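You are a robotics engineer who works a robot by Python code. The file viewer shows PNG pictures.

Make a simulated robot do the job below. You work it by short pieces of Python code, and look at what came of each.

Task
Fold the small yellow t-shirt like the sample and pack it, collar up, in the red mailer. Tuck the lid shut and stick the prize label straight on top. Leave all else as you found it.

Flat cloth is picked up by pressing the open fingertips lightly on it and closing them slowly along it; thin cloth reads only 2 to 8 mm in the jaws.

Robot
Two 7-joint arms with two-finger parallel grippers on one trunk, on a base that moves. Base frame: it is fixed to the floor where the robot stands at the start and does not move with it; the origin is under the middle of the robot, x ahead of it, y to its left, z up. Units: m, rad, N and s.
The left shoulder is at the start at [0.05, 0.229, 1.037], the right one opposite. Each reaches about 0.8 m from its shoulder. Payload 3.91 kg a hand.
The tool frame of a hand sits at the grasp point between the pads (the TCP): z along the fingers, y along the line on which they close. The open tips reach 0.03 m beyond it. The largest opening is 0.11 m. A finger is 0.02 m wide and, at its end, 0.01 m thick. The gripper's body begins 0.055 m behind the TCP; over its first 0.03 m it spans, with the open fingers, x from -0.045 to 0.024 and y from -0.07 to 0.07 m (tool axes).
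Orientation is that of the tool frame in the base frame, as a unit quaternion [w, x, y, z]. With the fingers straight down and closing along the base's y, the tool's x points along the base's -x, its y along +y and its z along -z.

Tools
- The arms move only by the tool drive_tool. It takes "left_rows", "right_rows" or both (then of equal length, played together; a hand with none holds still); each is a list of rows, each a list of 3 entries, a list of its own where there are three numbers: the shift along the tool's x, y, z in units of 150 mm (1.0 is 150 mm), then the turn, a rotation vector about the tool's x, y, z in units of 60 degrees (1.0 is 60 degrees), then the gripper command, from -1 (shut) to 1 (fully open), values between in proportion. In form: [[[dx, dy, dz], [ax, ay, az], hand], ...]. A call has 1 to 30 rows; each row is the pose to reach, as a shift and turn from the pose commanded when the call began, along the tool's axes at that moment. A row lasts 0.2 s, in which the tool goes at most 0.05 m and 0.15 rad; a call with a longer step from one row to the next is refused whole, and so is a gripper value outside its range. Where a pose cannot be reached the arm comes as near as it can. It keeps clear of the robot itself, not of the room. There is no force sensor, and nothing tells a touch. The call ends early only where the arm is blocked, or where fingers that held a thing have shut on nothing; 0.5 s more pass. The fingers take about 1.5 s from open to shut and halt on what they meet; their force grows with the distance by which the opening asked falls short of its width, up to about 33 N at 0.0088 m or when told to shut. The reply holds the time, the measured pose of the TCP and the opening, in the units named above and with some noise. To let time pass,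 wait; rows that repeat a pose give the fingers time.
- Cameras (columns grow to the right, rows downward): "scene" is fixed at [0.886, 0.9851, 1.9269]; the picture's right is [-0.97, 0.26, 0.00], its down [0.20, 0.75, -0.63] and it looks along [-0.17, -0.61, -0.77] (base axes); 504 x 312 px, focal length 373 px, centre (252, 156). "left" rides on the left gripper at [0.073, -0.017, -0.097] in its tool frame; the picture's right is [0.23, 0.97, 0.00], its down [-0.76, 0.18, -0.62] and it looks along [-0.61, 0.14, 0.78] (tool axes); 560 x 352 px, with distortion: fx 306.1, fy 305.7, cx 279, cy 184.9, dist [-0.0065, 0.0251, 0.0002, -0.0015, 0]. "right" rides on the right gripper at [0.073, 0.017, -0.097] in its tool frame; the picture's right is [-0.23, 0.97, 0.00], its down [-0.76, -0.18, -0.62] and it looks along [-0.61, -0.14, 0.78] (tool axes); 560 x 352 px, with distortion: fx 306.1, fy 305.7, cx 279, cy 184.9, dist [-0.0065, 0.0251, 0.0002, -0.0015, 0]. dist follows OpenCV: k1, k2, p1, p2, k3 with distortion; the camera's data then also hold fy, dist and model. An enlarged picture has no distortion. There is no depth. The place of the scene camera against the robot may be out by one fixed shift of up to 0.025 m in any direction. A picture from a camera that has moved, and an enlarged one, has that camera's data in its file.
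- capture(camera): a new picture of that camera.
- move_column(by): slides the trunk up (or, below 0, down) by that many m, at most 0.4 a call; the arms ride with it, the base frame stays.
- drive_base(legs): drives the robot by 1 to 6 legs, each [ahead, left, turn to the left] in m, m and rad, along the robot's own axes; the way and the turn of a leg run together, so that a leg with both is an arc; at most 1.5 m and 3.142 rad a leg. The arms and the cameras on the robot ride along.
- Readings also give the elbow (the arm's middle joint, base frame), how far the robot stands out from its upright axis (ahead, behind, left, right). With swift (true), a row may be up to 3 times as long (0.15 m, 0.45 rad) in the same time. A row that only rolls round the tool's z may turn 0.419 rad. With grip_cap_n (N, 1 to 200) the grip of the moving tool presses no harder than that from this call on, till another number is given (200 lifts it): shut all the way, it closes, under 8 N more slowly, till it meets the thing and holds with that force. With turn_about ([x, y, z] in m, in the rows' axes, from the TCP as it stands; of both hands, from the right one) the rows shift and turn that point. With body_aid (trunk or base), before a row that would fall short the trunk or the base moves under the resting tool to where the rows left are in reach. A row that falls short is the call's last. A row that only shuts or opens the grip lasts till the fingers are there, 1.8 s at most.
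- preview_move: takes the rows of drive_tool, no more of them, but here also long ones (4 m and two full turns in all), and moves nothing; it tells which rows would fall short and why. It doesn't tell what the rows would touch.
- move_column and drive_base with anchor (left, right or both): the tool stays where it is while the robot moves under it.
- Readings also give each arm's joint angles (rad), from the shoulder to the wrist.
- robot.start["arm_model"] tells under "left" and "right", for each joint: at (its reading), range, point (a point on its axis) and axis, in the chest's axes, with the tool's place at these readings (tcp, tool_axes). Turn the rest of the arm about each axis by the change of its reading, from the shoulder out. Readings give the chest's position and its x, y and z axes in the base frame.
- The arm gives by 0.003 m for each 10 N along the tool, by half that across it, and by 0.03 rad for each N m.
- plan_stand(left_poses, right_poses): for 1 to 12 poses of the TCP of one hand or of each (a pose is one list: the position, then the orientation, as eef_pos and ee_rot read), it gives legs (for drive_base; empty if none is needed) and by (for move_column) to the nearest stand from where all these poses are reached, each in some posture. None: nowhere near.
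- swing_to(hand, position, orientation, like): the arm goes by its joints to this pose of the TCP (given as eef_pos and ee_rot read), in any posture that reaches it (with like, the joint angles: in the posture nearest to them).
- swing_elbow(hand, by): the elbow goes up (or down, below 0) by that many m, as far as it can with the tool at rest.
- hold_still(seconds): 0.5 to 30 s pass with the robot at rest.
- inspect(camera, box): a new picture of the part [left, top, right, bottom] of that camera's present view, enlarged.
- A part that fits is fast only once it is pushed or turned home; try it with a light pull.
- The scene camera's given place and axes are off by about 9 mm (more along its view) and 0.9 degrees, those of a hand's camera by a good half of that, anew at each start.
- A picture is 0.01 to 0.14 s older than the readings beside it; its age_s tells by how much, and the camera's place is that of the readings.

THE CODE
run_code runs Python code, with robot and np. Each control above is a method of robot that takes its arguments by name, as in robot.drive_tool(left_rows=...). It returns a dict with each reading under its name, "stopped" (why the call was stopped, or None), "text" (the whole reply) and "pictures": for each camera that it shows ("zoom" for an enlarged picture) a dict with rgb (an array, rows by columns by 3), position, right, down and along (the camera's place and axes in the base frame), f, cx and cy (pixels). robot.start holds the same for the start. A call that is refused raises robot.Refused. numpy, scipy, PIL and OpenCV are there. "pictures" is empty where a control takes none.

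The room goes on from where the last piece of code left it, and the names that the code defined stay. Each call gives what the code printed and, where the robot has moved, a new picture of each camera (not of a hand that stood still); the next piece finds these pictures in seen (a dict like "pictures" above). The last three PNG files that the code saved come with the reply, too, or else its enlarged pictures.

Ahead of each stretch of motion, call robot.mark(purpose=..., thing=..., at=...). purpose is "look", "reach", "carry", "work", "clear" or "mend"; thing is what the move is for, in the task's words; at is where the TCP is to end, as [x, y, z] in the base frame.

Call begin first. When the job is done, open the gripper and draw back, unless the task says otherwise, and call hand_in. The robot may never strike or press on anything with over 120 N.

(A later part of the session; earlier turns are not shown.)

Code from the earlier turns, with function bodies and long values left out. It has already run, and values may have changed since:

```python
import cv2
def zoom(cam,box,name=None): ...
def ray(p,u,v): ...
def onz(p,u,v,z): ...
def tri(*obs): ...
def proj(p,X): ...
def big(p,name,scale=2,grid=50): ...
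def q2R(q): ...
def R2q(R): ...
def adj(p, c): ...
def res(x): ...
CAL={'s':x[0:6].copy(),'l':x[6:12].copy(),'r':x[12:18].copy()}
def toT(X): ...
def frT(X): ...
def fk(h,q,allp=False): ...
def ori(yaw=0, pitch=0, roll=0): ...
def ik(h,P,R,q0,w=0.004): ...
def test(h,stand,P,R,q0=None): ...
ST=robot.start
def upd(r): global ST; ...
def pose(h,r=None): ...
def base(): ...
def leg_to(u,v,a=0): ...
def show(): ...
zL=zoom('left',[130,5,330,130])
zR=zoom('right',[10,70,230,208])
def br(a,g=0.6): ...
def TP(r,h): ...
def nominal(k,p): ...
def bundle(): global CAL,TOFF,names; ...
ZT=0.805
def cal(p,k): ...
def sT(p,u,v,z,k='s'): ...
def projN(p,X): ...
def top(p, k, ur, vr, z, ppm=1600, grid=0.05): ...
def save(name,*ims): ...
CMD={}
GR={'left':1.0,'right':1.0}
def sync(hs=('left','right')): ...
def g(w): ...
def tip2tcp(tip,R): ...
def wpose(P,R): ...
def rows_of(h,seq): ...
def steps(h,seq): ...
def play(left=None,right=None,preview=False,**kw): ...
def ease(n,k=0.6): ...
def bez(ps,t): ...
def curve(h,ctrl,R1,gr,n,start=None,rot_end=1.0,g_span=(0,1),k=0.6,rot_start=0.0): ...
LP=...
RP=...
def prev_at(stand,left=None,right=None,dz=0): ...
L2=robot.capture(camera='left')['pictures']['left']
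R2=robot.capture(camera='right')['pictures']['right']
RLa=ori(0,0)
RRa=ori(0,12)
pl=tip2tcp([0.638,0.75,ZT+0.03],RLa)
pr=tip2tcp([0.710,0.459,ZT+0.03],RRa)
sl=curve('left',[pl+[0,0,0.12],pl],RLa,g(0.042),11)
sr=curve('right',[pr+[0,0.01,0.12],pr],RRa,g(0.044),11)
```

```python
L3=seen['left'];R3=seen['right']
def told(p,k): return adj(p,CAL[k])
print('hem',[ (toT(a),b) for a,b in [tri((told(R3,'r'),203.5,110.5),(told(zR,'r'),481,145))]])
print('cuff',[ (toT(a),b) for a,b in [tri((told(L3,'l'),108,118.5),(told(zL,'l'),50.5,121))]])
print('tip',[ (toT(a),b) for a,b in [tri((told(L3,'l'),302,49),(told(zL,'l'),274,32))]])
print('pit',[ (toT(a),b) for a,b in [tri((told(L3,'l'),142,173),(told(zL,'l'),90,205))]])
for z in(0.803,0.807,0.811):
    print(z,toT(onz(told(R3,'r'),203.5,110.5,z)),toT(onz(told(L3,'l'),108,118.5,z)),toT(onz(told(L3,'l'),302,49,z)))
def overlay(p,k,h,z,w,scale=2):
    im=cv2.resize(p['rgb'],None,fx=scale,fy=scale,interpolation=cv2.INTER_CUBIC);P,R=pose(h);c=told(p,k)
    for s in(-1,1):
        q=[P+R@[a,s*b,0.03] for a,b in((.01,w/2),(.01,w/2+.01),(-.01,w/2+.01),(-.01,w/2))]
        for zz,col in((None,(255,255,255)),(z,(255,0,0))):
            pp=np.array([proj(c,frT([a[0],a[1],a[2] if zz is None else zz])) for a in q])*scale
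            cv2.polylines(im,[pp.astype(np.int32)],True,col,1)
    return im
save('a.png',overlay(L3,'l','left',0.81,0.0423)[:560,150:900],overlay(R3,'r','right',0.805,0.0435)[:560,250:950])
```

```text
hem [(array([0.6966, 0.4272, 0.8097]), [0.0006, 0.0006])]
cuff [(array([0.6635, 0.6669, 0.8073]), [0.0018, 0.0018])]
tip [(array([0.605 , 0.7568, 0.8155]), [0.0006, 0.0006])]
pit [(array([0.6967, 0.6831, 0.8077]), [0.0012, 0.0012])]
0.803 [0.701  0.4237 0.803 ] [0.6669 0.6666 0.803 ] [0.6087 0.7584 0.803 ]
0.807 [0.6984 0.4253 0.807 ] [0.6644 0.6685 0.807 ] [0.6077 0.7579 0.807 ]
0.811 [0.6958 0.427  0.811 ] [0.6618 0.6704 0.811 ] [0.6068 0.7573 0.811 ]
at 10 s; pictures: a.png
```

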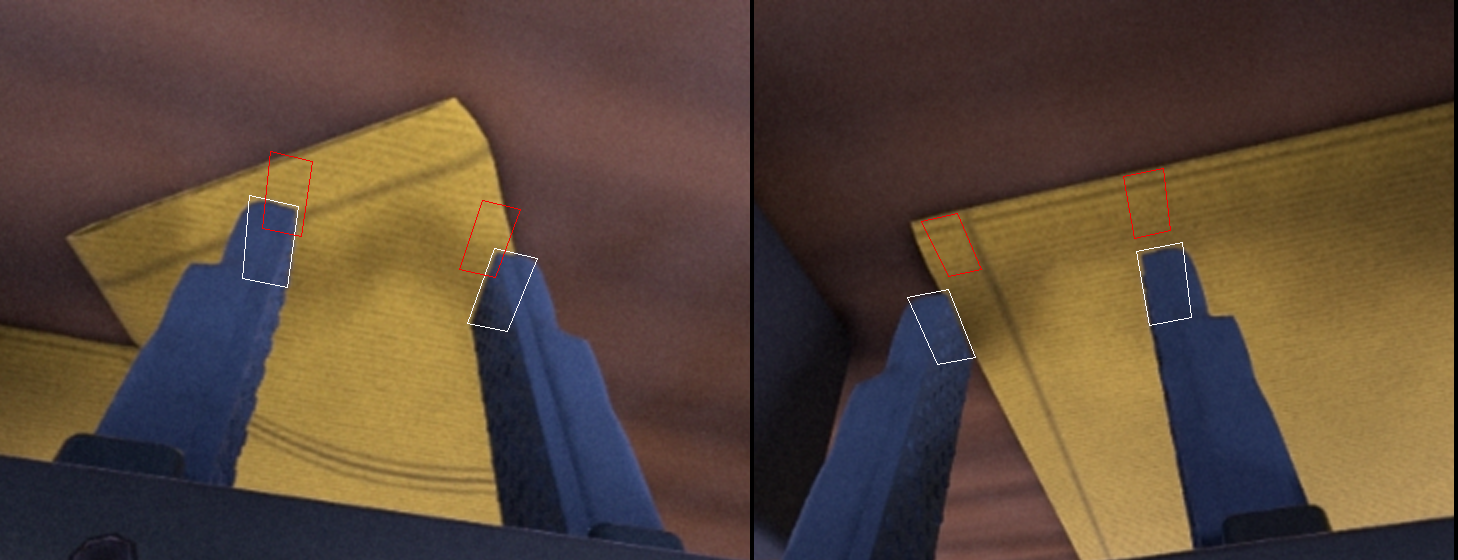

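```python
pl=tip2tcp([0.641,0.749,0.805],RLa);pr=tip2tcp([0.712,0.462,0.806],RRa)
r=play(curve('left',[pl],RLa,GR['left'],5,k=0.9),curve('right',[pr],RRa,GR['right'],5,k=0.9))
```

```text
left at [0.6414 0.7494 0.8358] lag [0.4 0.4 0.8] rot err [ 0.002 -0.006 -0.002] w 0.0423
right at [0.7062 0.462  0.8354] lag [0.4 0.  0.1] rot err [-0.004  0.     0.001] w 0.0435
t 11.7 chest z 1.0363
at 12 s; pictures: scene, right, left
```

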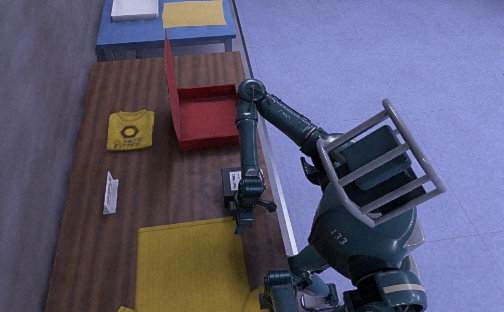

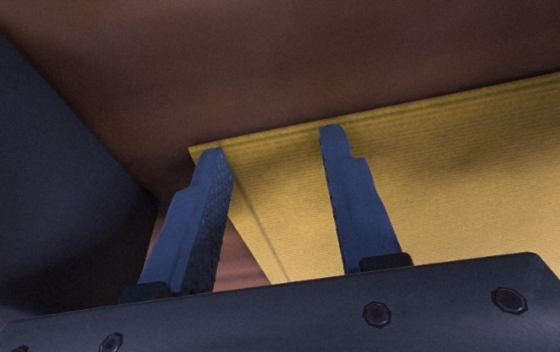

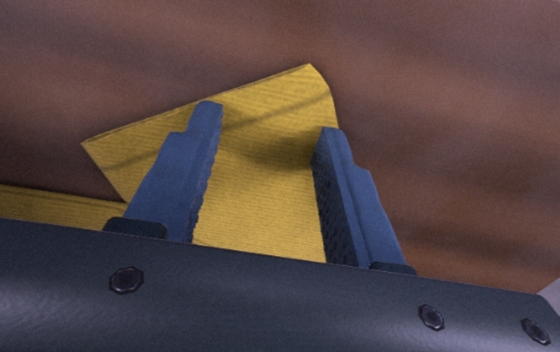

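```python
L4=seen['left'];R4=seen['right']
a=zoom('left',[160,50,360,175]);b=zoom('right',[170,95,370,220])
save('a.png',a['rgb'],b['rgb'])
print('hem',[ (toT(a),b) for a,b in [tri((told(R3,'r'),203.5,110.5),(told(R4,'r'),188,146.5))]])
for z in(0.799,0.803,0.807,0.811):
    print(z,toT(onz(told(R4,'r'),188,146.5,z)),toT(onz(told(L4,'l'),81,143,z)),toT(onz(told(L4,'l'),311,64,z)))
```

```text
hem [(array([0.7037, 0.422 , 0.799 ]), [0.0, 0.0])]
0.799 [0.7036 0.422  0.799 ] [0.67   0.6644 0.799 ] [0.6101 0.7595 0.799 ]
0.803 [0.7004 0.4242 0.803 ] [0.667  0.6667 0.803 ] [0.6089 0.7588 0.803 ]
0.807 [0.6971 0.4264 0.807 ] [0.664 0.669 0.807] [0.6078 0.7581 0.807 ]
0.811 [0.6938 0.4287 0.811 ] [0.6609 0.6713 0.811 ] [0.6067 0.7574 0.811 ]
at 12 s; pictures: a.png
```

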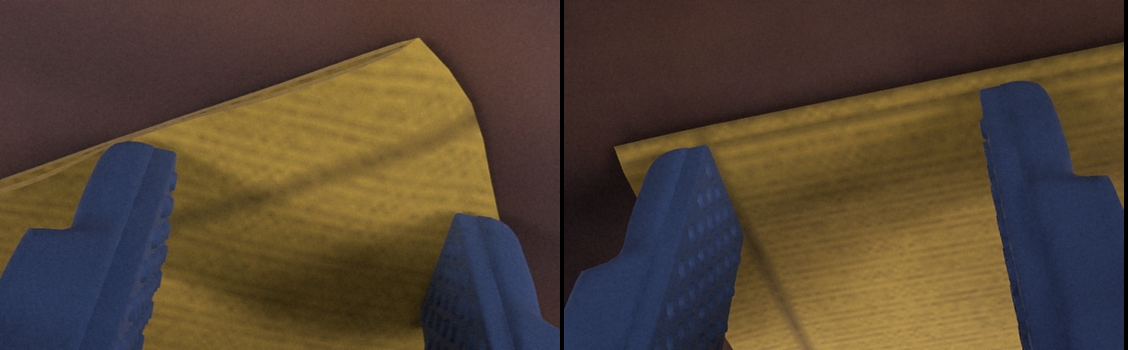

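```python
def nudge(dl=None,dr=None,n=2,**kw):
    return play(None if dl is None else curve('left',[CMD['left'][0]+dl],CMD['left'][1],GR['left'],n),None if dr is None else curve('right',[CMD['right'][0]+dr],CMD['right'][1],GR['right'],n),**kw)
r=nudge([0,0,-0.003],[0,0,-0.004])
```

```text
left at [0.6413 0.7494 0.8353] lag [0.3 0.4 3.3] rot err [ 0.    -0.006 -0.002] w 0.0423
right at [0.7062 0.4619 0.8336] lag [ 0.4 -0.1  2.3] rot err [-0.004 -0.001  0.001] w 0.0435
t 12.3 chest z 1.0366
at 12 s; pictures: scene
```

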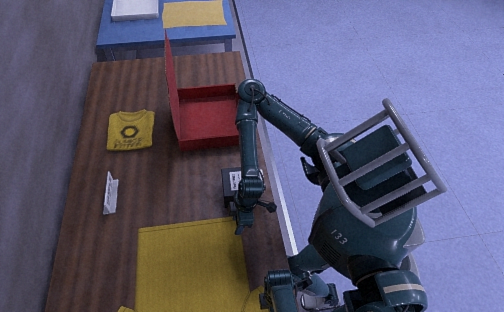

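```python
robot.mark(purpose='reach',thing='pinch the near sleeve and hem corner',at=frT(CMD['left'][0]).tolist())
def pinch_seq(h,w0,dP=(0,0,0),n=7):
    P,R=CMD[h];ws=np.linspace(w0,0.015,n+1)[1:]
    s=[(P+np.array(dP)*(i+1)/n,R,g(w)) for i,w in enumerate(ws)]
    return s+[(P+np.array(dP),R,-1.0)]
r=play(pinch_seq('left',0.042,(0,0,0.001)),pinch_seq('right',0.044))
a=zoom('left',[160,30,400,180]);b=zoom('right',[160,70,400,220])
save('a.png',a['rgb'],b['rgb'])
```

```text
left at [0.6417 0.7482 0.8356] lag [ 0.7 -0.8  2.6] rot err [ 0.    -0.006 -0.002] w 0.0038
right at [0.7062 0.4624 0.8336] lag [0.5 0.4 2.3] rot err [-0.    -0.001  0.003] w 0.0035
t 29.9 chest z 1.0363
at 30 s; pictures: scene, right, left, a.png
```

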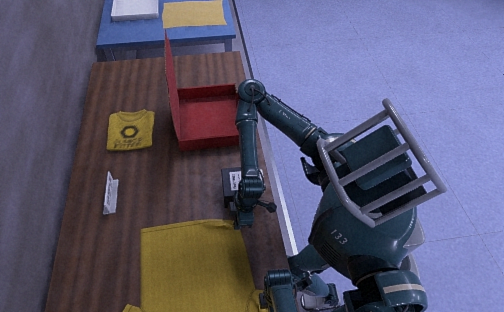

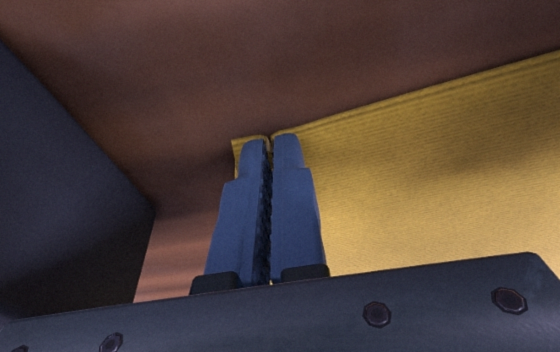

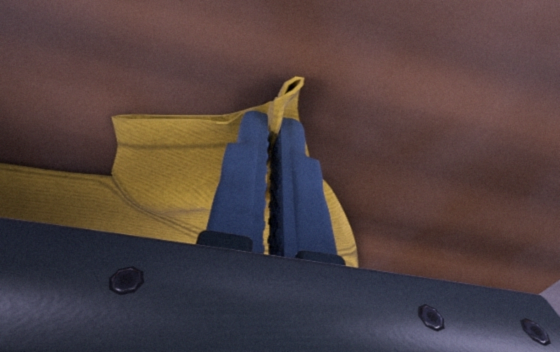

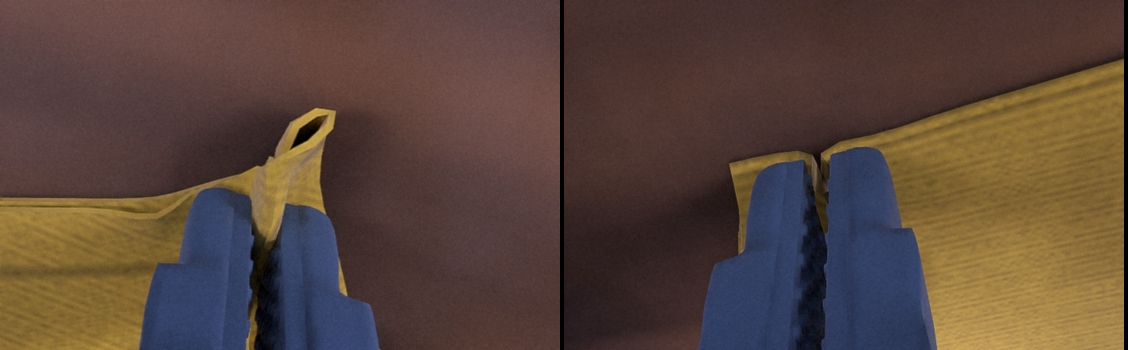

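```python
def shirt_scene(name='a.png',z=None):
    p=zoom('scene',[110,190,306,312])
    save(name,cv2.resize(p['rgb'],None,fx=1.5,fy=1.5),top(p,'s',(0.58,1.15),(0.36,0.78),ZT+.004 if z is None else z,1300));return p
zs5=shirt_scene()
```

```text
at 30 s; pictures: a.png
```

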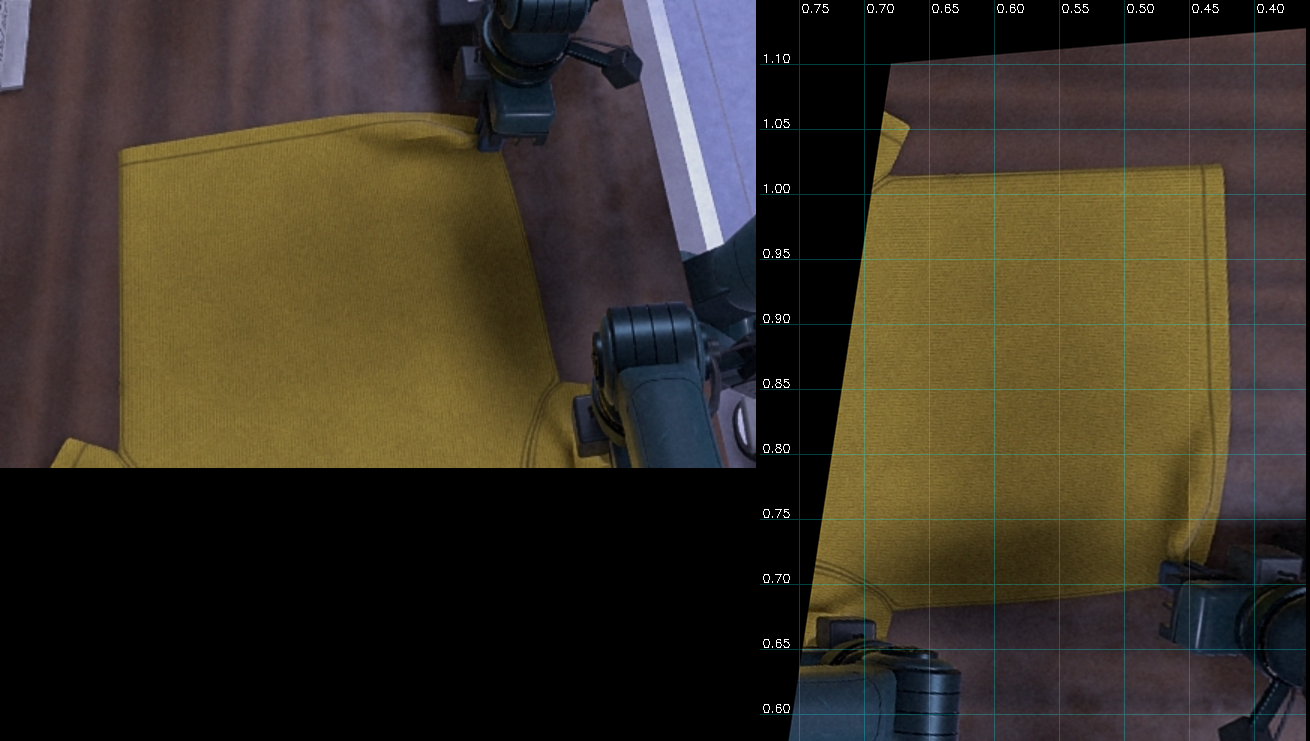

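```python
def tipof(h,cmd=True):
    P,R=CMD[h] if cmd else pose(h);return P+R[:,2]*0.03
def tcurve(h,ctrl,R1,gr,n,start=None,**kw):
    # same as curve, for the fingertip point
    P0,R0,g0=start if start is not None else (*CMD[h],GR[h])
    s=curve(h,ctrl,R1,gr,n,start=(P0+R0[:,2]*0.03,R0,g0),**kw)
    return [(tip2tcp(P,R),R,gr) for P,R,gr in s]
robot.mark(purpose='work',thing='fold the near side of the t-shirt in',at=frT([0.88,0.745,0.855]).tolist())
sl=tcurve('left',[[0.66,0.745,0.87],[0.72,0.742,0.935],[0.785,0.742,0.935]],ori(0,-22),-1,13)
sr=tcurve('right',[[0.72,0.466,0.84],[0.75,0.47,0.875],[0.785,0.47,0.875]],ori(0,-30),-1,13)
play(sl,sr,preview=True)
r=play(sl,sr)
zs6=shirt_scene()
```

```text
left 13 max step [0.022 0.04 ]
right 13 max step [0.013 0.076]
every row is in reach
left at [0.7963 0.7414 0.9634] lag [ 0.  -0.6  0.6] rot err [-0.    -0.001 -0.004] w 0.0038
right at [0.8002 0.4698 0.9017] lag [ 0.2 -0.2  0.7] rot err [0.    0.001 0.   ] w 0.0035
t 33.0 chest z 1.037
at 33 s; pictures: scene, right, left, a.png
```

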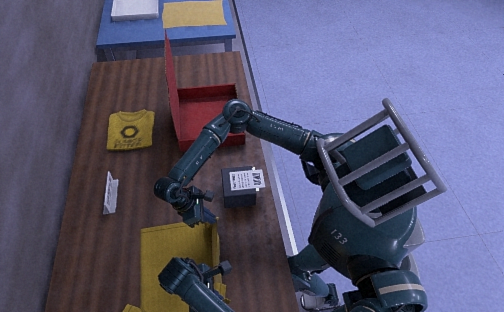

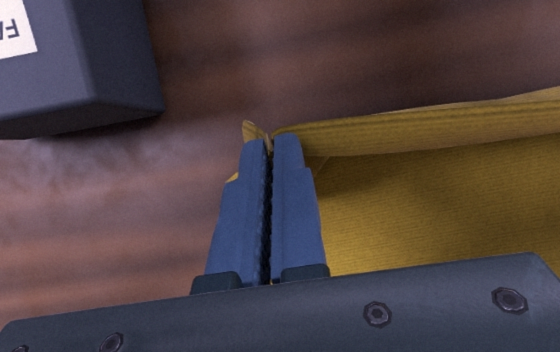

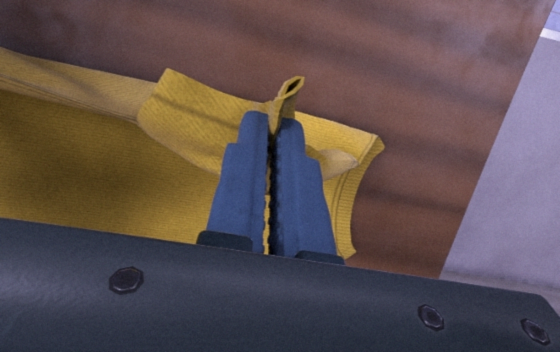

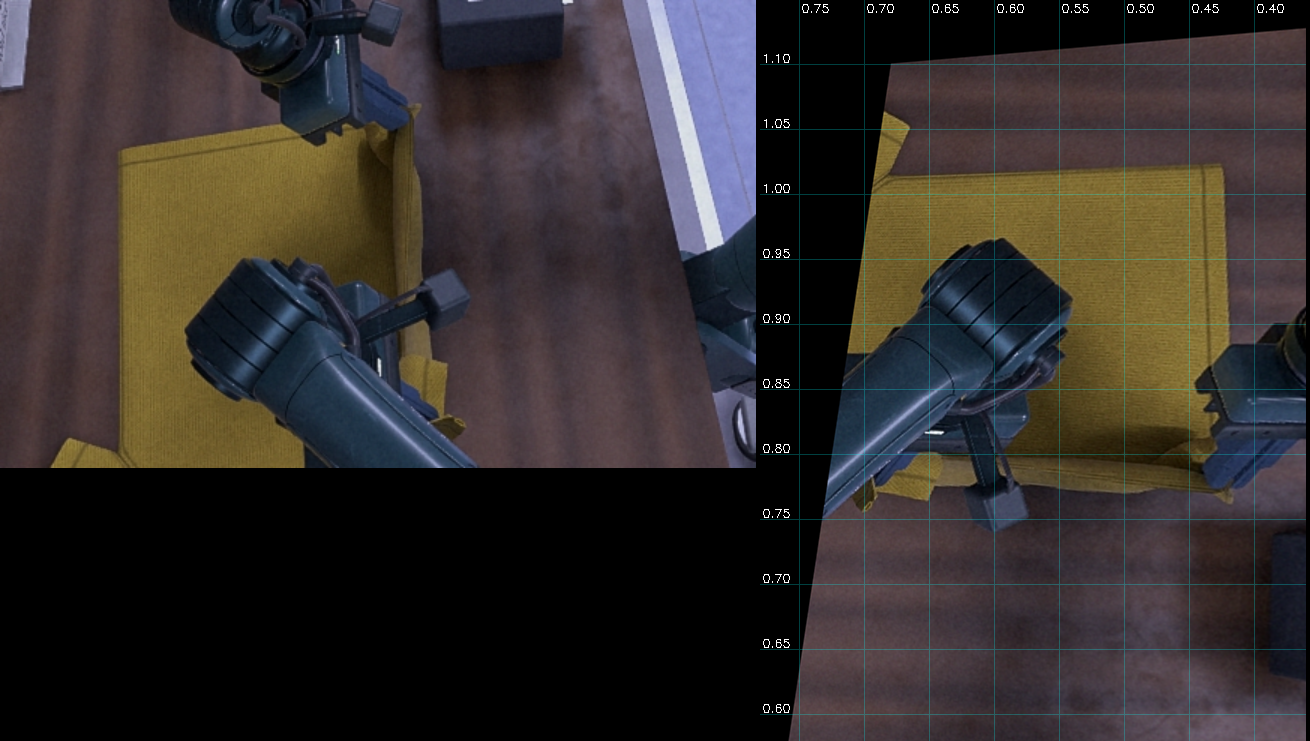

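```python
for pL,pR in((-35,-45),(-42,-52),(-48,-58)):
    sl=tcurve('left',[[0.83,0.742,0.915],[0.862,0.742,0.835]],ori(0,pL),-1,9)
    sr=tcurve('right',[[0.805,0.47,0.862],[0.812,0.47,0.830]],ori(0,pR),-1,9)
    play(sl,sr,preview=True)
show()
```

```text
left 9 max step [0.02  0.034]
right 9 max step [0.009 0.039]
every row is in reach
left 9 max step [0.021 0.052]
right 9 max step [0.01  0.057]
left hand would fall short: row 9 (row 9: joint 3, 6 at its end (1 is at the shoulder); short by 0.005 m and 0.017 rad; no clear posture reaches the last pose from here; it does with the base 0.1 m ahead and 0.0 to the left; it does with the tool turned by [-0.035, -0.262, 0.0] rad about the base axes; with body_aid the robot looks for a place from which the rows are in reach)
left 9 max step [0.021 0.067]
right 9 max step [0.01  0.073]
left hand would fall short: row 7, 8, 9 (row 7: joint 3, 6 at its end (1 is at the shoulder); short by 0.007 m and 0.017 rad; no clear posture reaches the last pose from here; it does with the base 0.1 m ahead and 0.0 to the left; it does with the tool turned by [-0.052, -0.524, 0.0] rad about the base axes; with body_aid the robot looks for a place from which the rows are in reach)
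right hand would fall short: row 7, 8, 9 (row 7: joint 3, 6 at its end (1 is at the shoulder); short by 0.003 m and 0.017 rad; no clear posture reaches the last pose from here; it does with the base 0.1 m ahead and 0.0 to the left; it does with the tool turned by [-0.035, -0.262, 0.0] rad about the base axes; with body_aid the robot looks for a place from which the rows are in reach)
left [0.7963 0.7414 0.9634] z-axis [-0.374  0.001 -0.928] y-axis [ 0.004  1.    -0.   ] w 0.0038 q [ 2.09  0.44 -2.02  1.47 -0.78  1.67 -2.26]
right [0.8002 0.4698 0.9017] z-axis [-0.501  0.    -0.865] y-axis [-0.  1.  0.] w 0.0035 q [ 1.87  0.48 -1.95  1.4  -0.88  1.75 -2.3 ]
base [ 0.36    0.6216 -0.0049] chest z 1.037 t 33.0
at 34 s; pictures: scene
```

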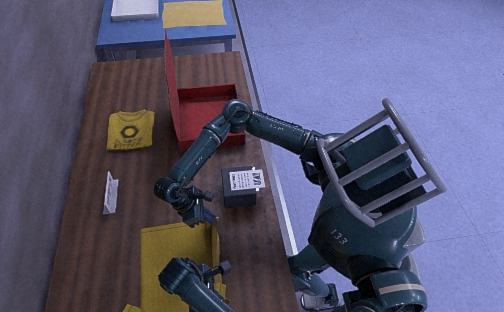

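```python
sl=tcurve('left',[[0.83,0.742,0.915],[0.862,0.742,0.835]],ori(0,-36),-1,9)
sr=tcurve('right',[[0.805,0.47,0.862],[0.812,0.47,0.830]],ori(0,-50),-1,9)
r=play(sl,sr)
zs7=shirt_scene()
save('b.png',top(seen['left'],'l',(0.7,0.98),(0.58,0.92),ZT+.008,1800),top(seen['right'],'r',(0.7,0.98),(0.36,0.68),ZT+.008,1800)) if False else None
L5=r['pictures']['left'];R5=r['pictures']['right']
save('b.png',top(L5,'l',(0.7,0.98),(0.58,0.92),ZT+.008,1800),top(R5,'r',(0.7,0.98),(0.36,0.68),ZT+.008,1800))
```

```text
left at [0.88   0.7417 0.8589] lag [ 0.3 -0.3 -0.4] rot err [ 0.    -0.001 -0.002] w 0.0038
right at [0.8357 0.47   0.8491] lag [ 0.7  0.  -0.2] rot err [-0.002  0.002  0.002] w 0.0035
t 36.1 chest z 1.0412
Traceback (most recent call last):
  File "code33", line 6, in <module>
    L5=r['pictures']['left'];R5=r['pictures']['right']
       ~~~~~~~~~~~~~^^^^^^^^
KeyError: 'left'
at 36 s; pictures: scene, right, left, a.png
```

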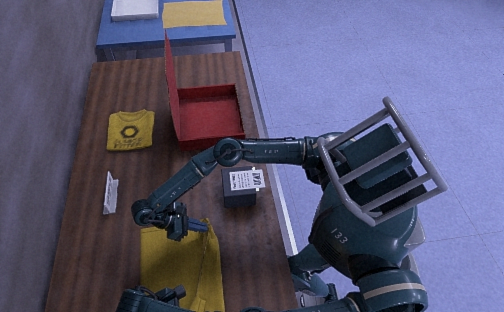

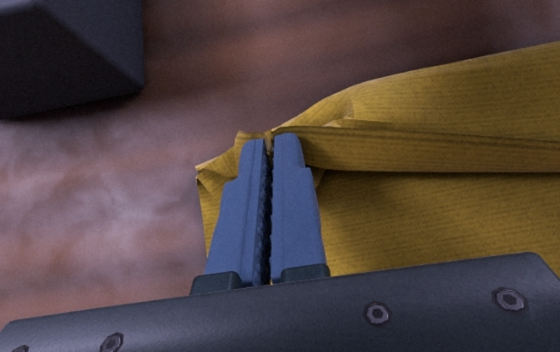

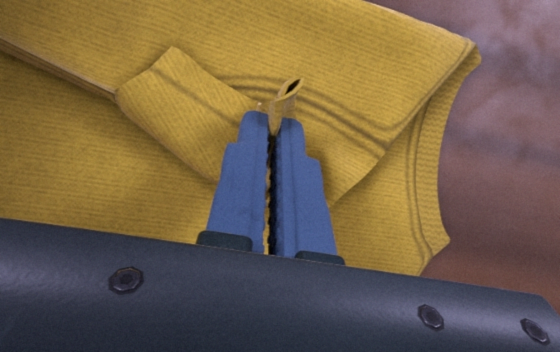

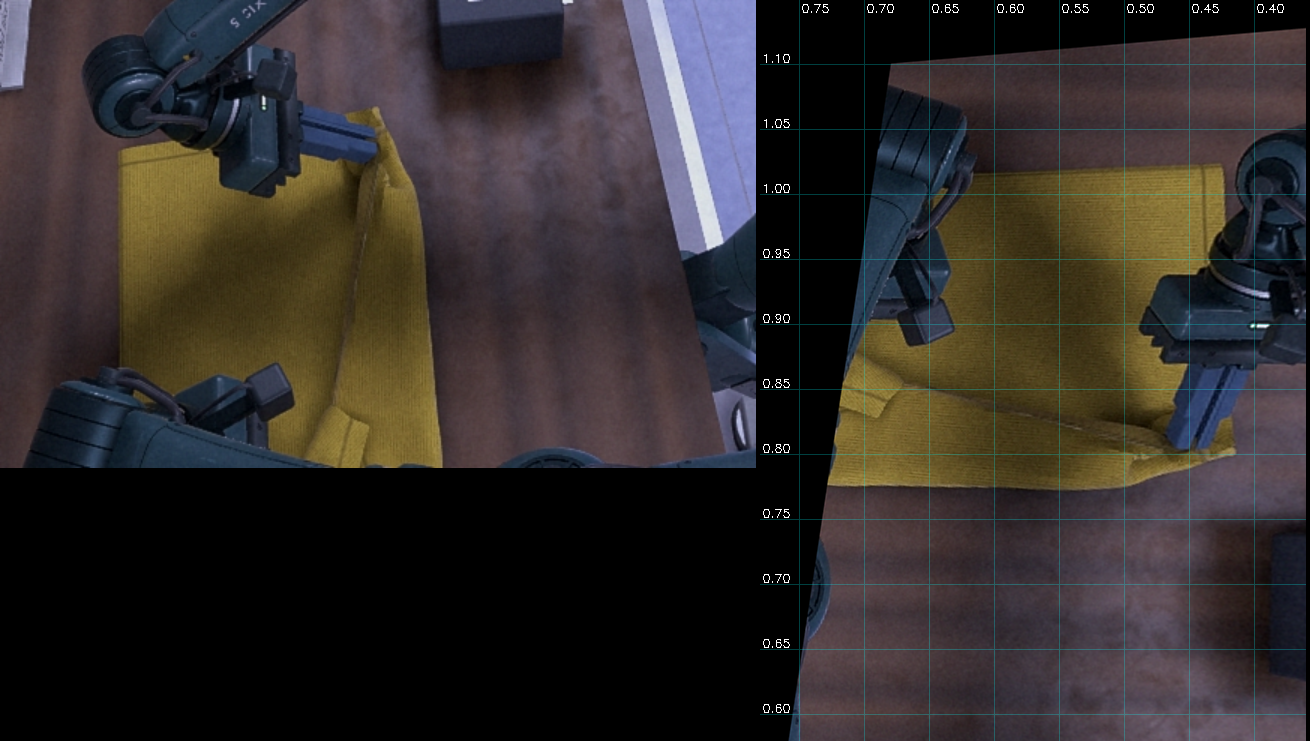

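```python
L5=seen['left'];R5=seen['right']
save('b.png',top(L5,'l',(0.72,0.96),(0.58,0.92),ZT+.008,2000),top(R5,'r',(0.72,0.96),(0.38,0.66),ZT+.008,2000))
a=zoom('right',[170,70,410,220]);b=zoom('scene',[200,205,270,255]);c=zoom('left',[90,20,490,270])
save('a.png',a['rgb'],b['rgb']);big(c,'c.png',2,0)
```

```text
at 36 s; pictures: b.png, a.png, c.png
```

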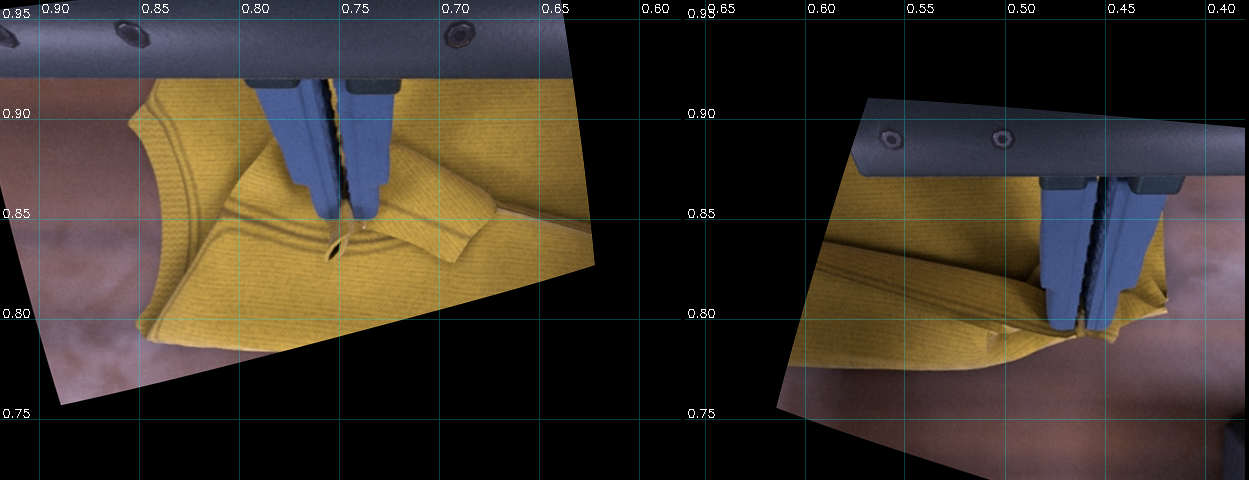

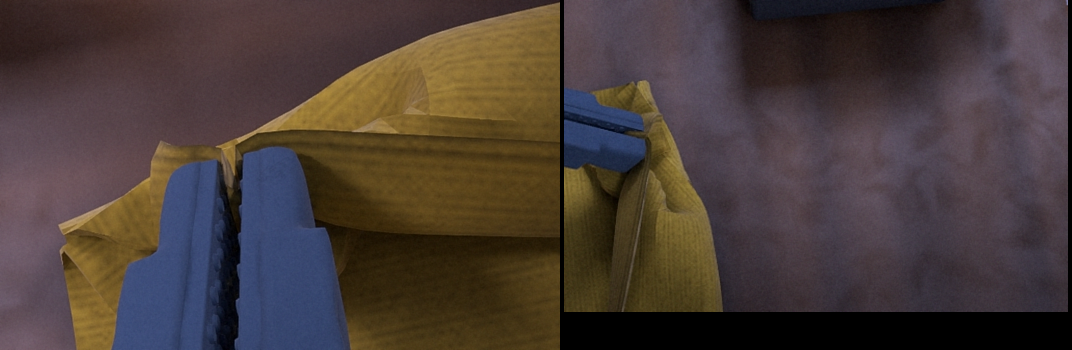

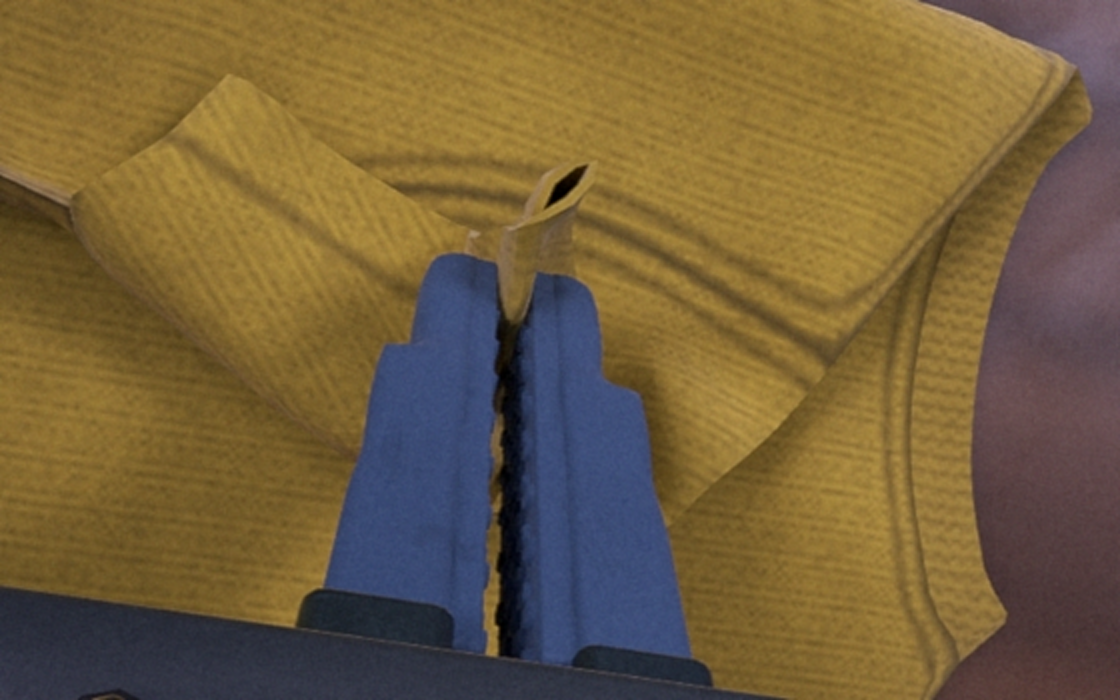

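```python
robot.mark(purpose='mend',thing='move the near fold line of the t-shirt outward',at=frT([0.755,0.738,0.93]).tolist())
def chain(h,parts):
    s=[];st=None
    for ctrl,R,gr,n,kw in parts:
        s+=tcurve(h,ctrl,R,gr,n,start=st,**kw);st=s[-1]
    return s
sl=chain('left',[([[0.855,0.742,0.91],[0.80,0.741,0.945],[0.772,0.74,0.93]],ori(0,-22),-1,7,dict(k=0.3)),([[0.746,0.738,0.903]],ori(0,-14),-1,4,dict(k=0.5))])
sr=chain('right',[([[0.81,0.468,0.86],[0.79,0.464,0.875],[0.775,0.46,0.866]],ori(0,-28),-1,7,dict(k=0.3)),([[0.748,0.452,0.839]],ori(0,-16),-1,4,dict(k=0.5))])
r=play(sl,sr)
def cap(h): return robot.capture(camera=h)['pictures'][h]
zs8=shirt_scene()
L6=cap('left');R6=cap('right')
save('b.png',top(L6,'l',(0.70,0.96),(0.58,0.92),ZT+.006,2000),top(R6,'r',(0.70,0.96),(0.38,0.66),ZT+.006,2000))
```

```text
left at [0.7531 0.7377 0.9327] lag [-0.2 -0.3  0.6] rot err [-0.002 -0.001 -0.001] w 0.0038
right at [0.7569 0.4512 0.8679] lag [ 0.7 -0.8  0.1] rot err [0.002 0.002 0.003] w 0.0035
t 38.6 chest z 1.0366
at 39 s; pictures: scene, right, left, a.png, b.png
```

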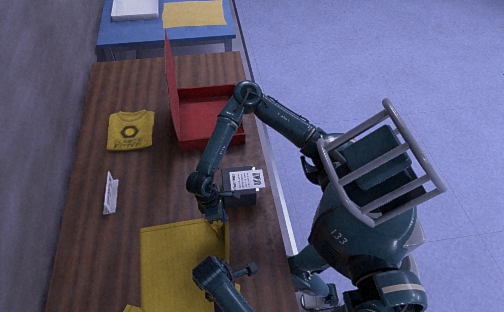

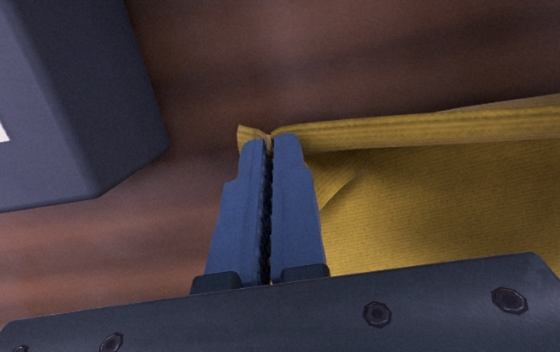

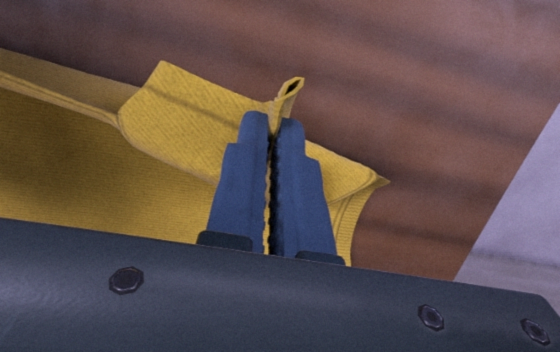

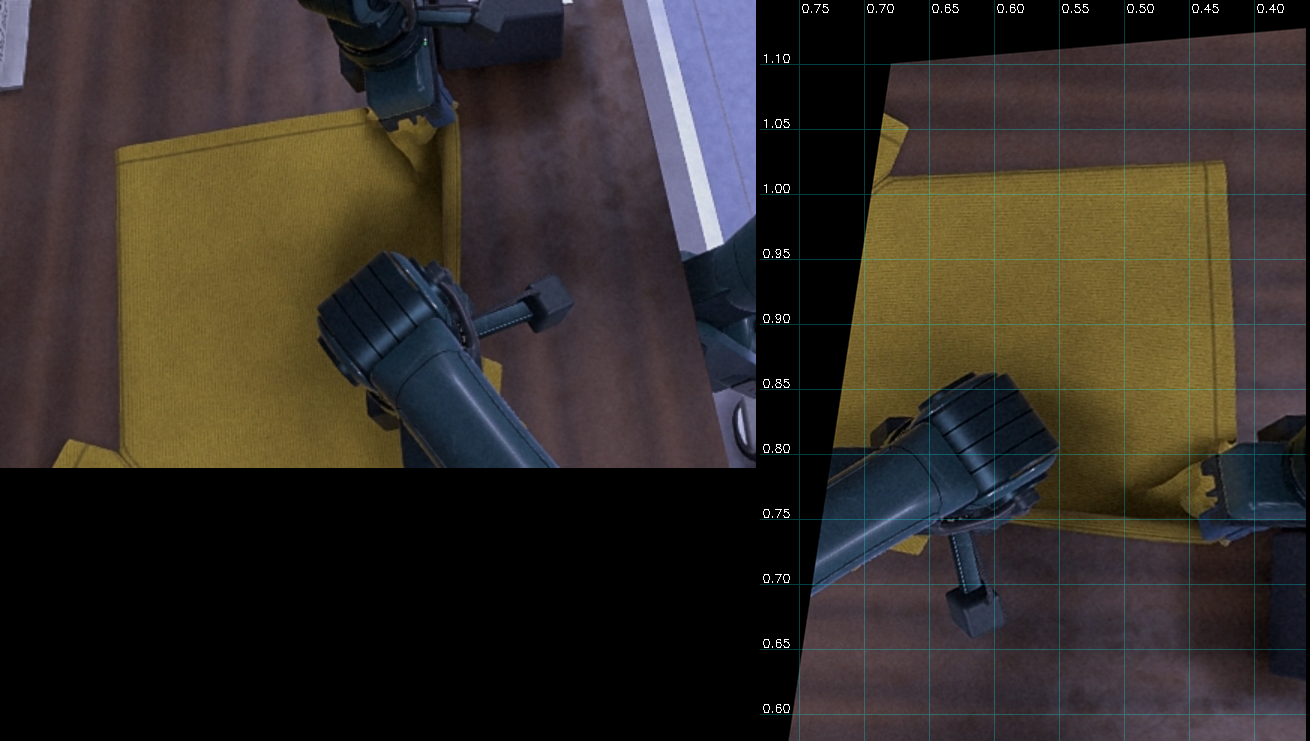

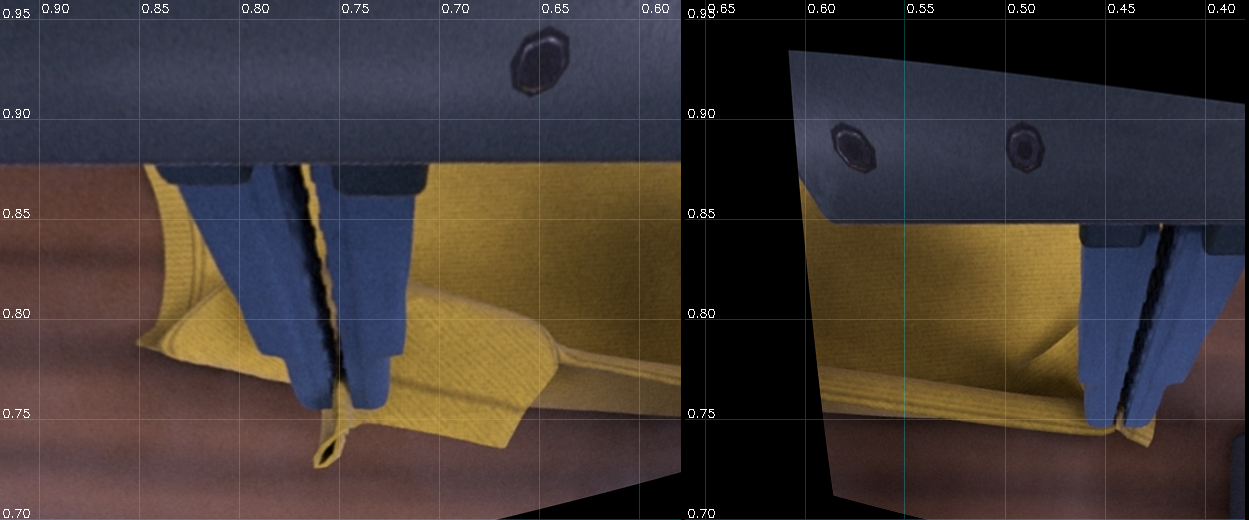

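```python
sl=chain('left',[([[0.712,0.757,0.862]],ori(0,-10),-1,4,dict(k=0.8)),([[0.76,0.757,0.868],[0.81,0.756,0.858],[0.835,0.755,0.838]],ori(0,-38),-1,10,dict(k=0.7))])
sr=chain('right',[([[0.733,0.465,0.829]],ori(0,-12),-1,4,dict(k=0.8)),([[0.755,0.465,0.836],[0.78,0.465,0.833],[0.792,0.465,0.825]],ori(0,-50),-1,10,dict(k=0.7))])
play(sl,sr,preview=True)
r=play(sl,sr)
zs9=shirt_scene()
L7=cap('left');R7=cap('right')
save('b.png',top(L7,'l',(0.70,0.96),(0.58,0.92),ZT+.006,2000),top(R7,'r',(0.70,0.96),(0.38,0.66),ZT+.006,2000))
```

```text
left 14 max step [0.02  0.068]
right 14 max step [0.011 0.092]
every row is in reach
left at [0.8532 0.7549 0.8624] lag [-0.3 -0.1  0.8] rot err [-0.001 -0.    -0.004] w 0.0038
right at [0.815  0.4653 0.8452] lag [0.  0.3 0.9] rot err [ 0.    -0.002  0.001] w 0.0035
t 42.5 chest z 1.0369
at 43 s; pictures: scene, right, left, a.png, b.png
```

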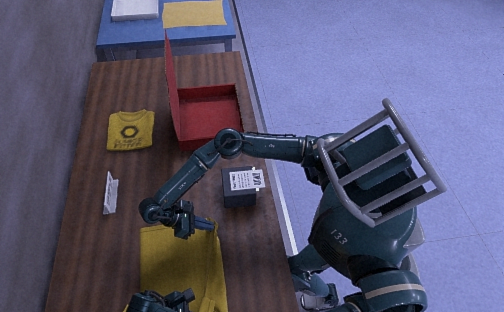

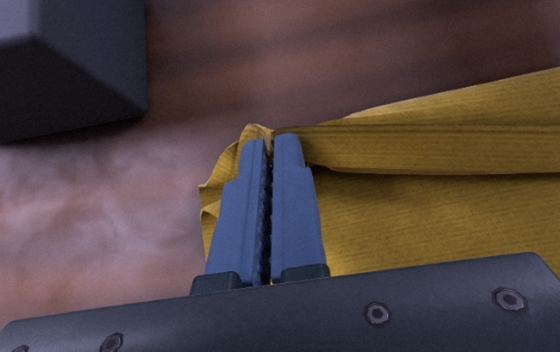

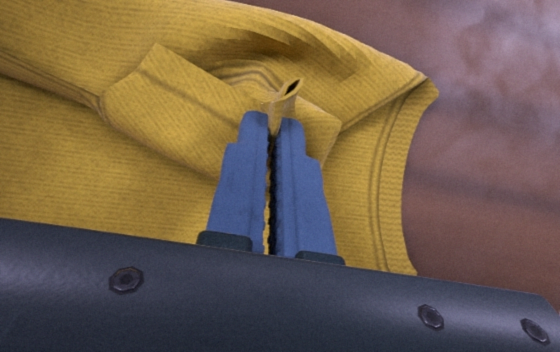

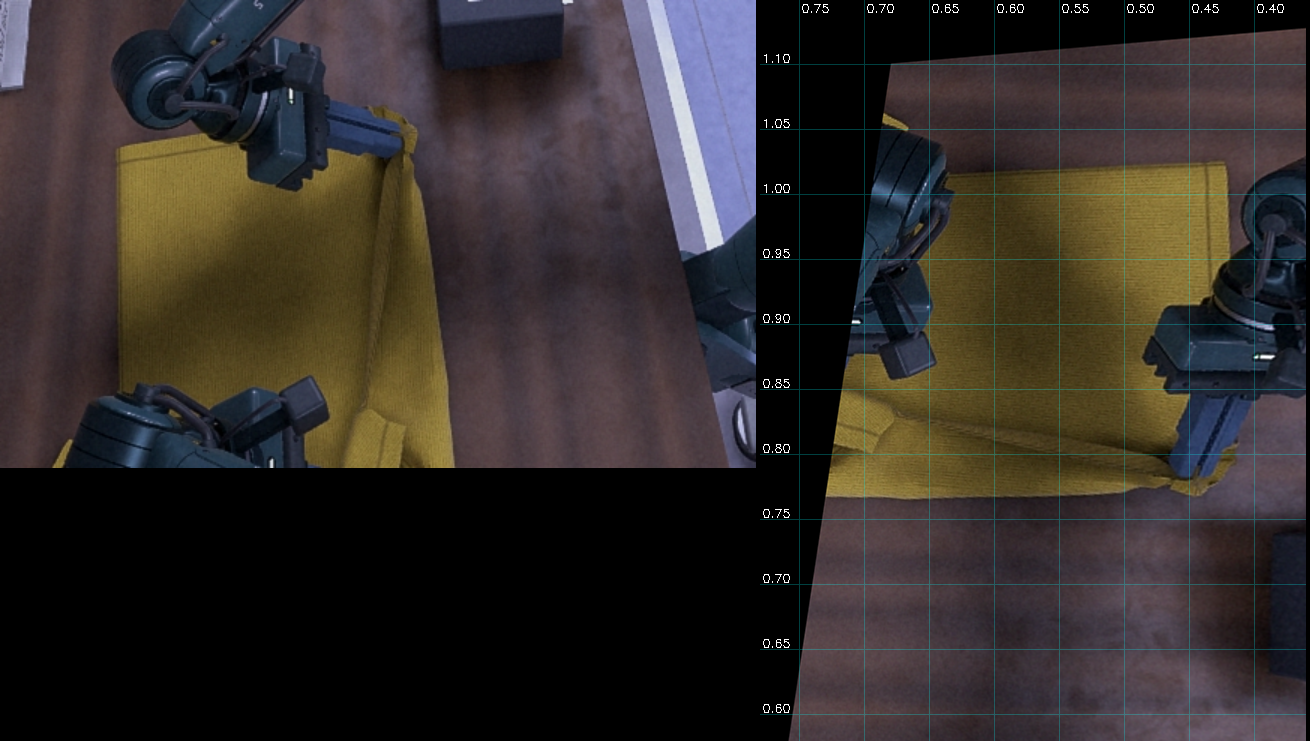

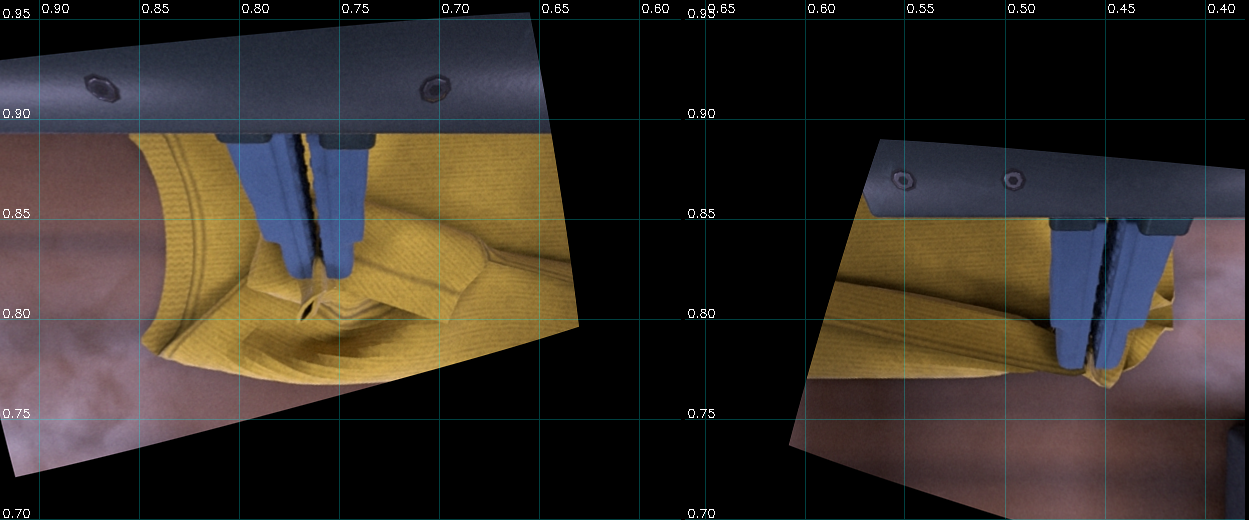

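```python
robot.mark(purpose='clear',thing='near flap of the t-shirt',at=frT([0.90,0.75,0.97]).tolist())
def release_then(h,w,d0,ctrl,R1,w1,n,n0=3):
    P,R=CMD[h];s=[(P+np.array(d0)*(i+1)/n0,R,g(w)) for i in range(n0)]
    return s+tcurve(h,ctrl,R1,g(w1),n,start=s[-1])
sl=release_then('left',0.03,(0.012,0,0),[[0.885,0.753,0.845],[0.895,0.75,0.95]],ori(0,-22),0.032,7)
sr=release_then('right',0.03,(0.012,0,0),[[0.845,0.463,0.832],[0.86,0.47,0.93]],ori(0,-25),0.032,7)
play(sl,sr,preview=True)
r=play(sl,sr)
zs9=shirt_scene()
L7=cap('left');R7=cap('right')
save('b.png',top(L7,'l',(0.72,1.02),(0.55,0.92),ZT+.006,1900),top(R7,'r',(0.72,1.02),(0.38,0.70),ZT+.006,1900))
```

```text
left 10 max step [0.025 0.053]
right 10 max step [0.025 0.083]
every row is in reach
left at [0.9057 0.7493 0.9784] lag [-0.6 -0.7  0.6] rot err [ 0.    -0.003 -0.002] w 0.0328
right at [0.873  0.4694 0.9575] lag [ 0.4 -0.6  0.3] rot err [-0.001 -0.    -0.   ] w 0.0325
t 45.4 chest z 1.0369
at 45 s; pictures: scene, right, left, a.png, b.png
```

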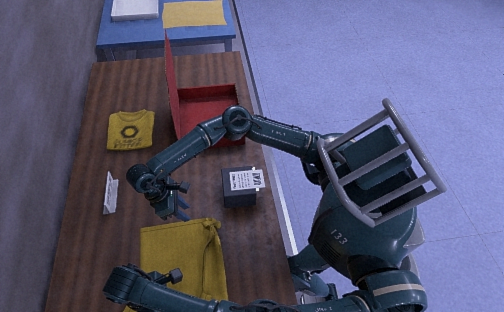

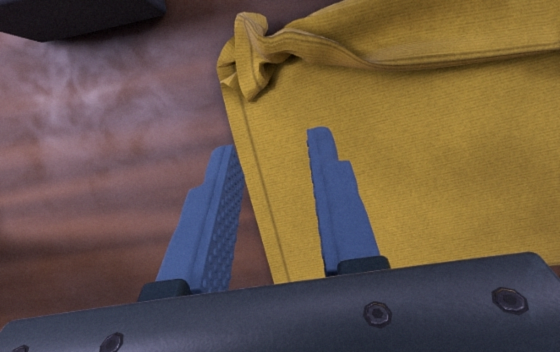

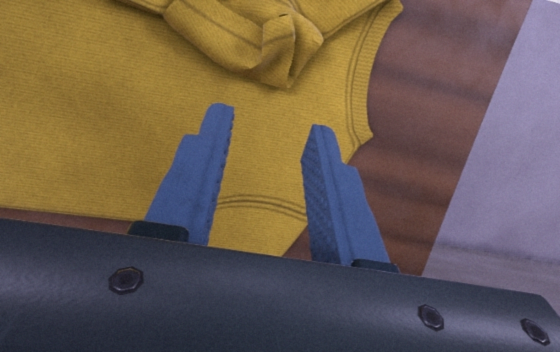

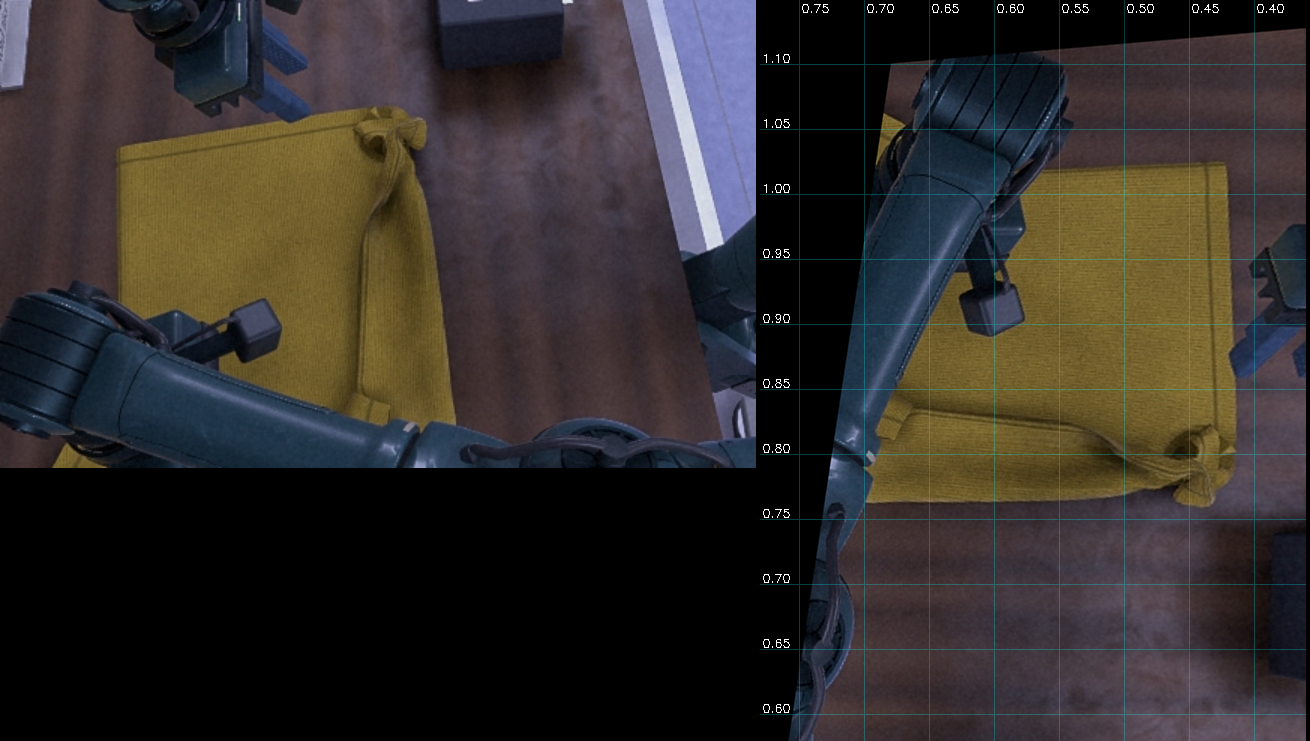

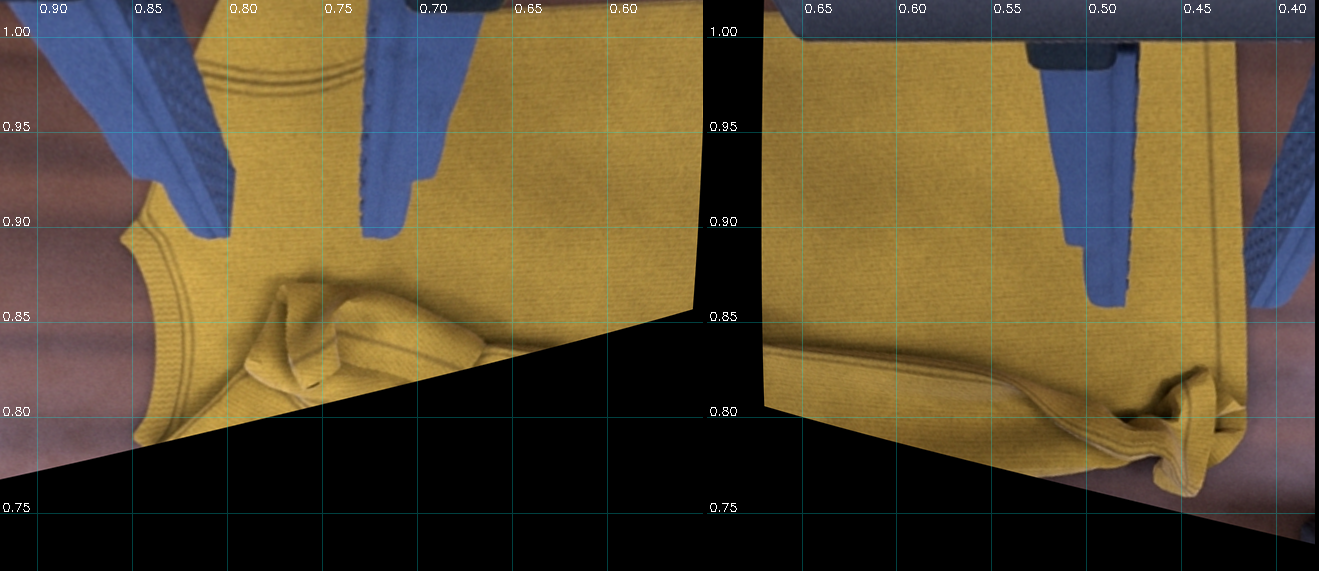

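```python
a=zoom('right',[195,0,375,112]);b=zoom('left',[150,0,350,125]);c=zoom('scene',[185,208,245,246])
big(a,'a.png',2,0);big(b,'b.png',2,0);big(c,'c.png',2,0)
```

```text
at 45 s; pictures: a.png, b.png, c.png
```

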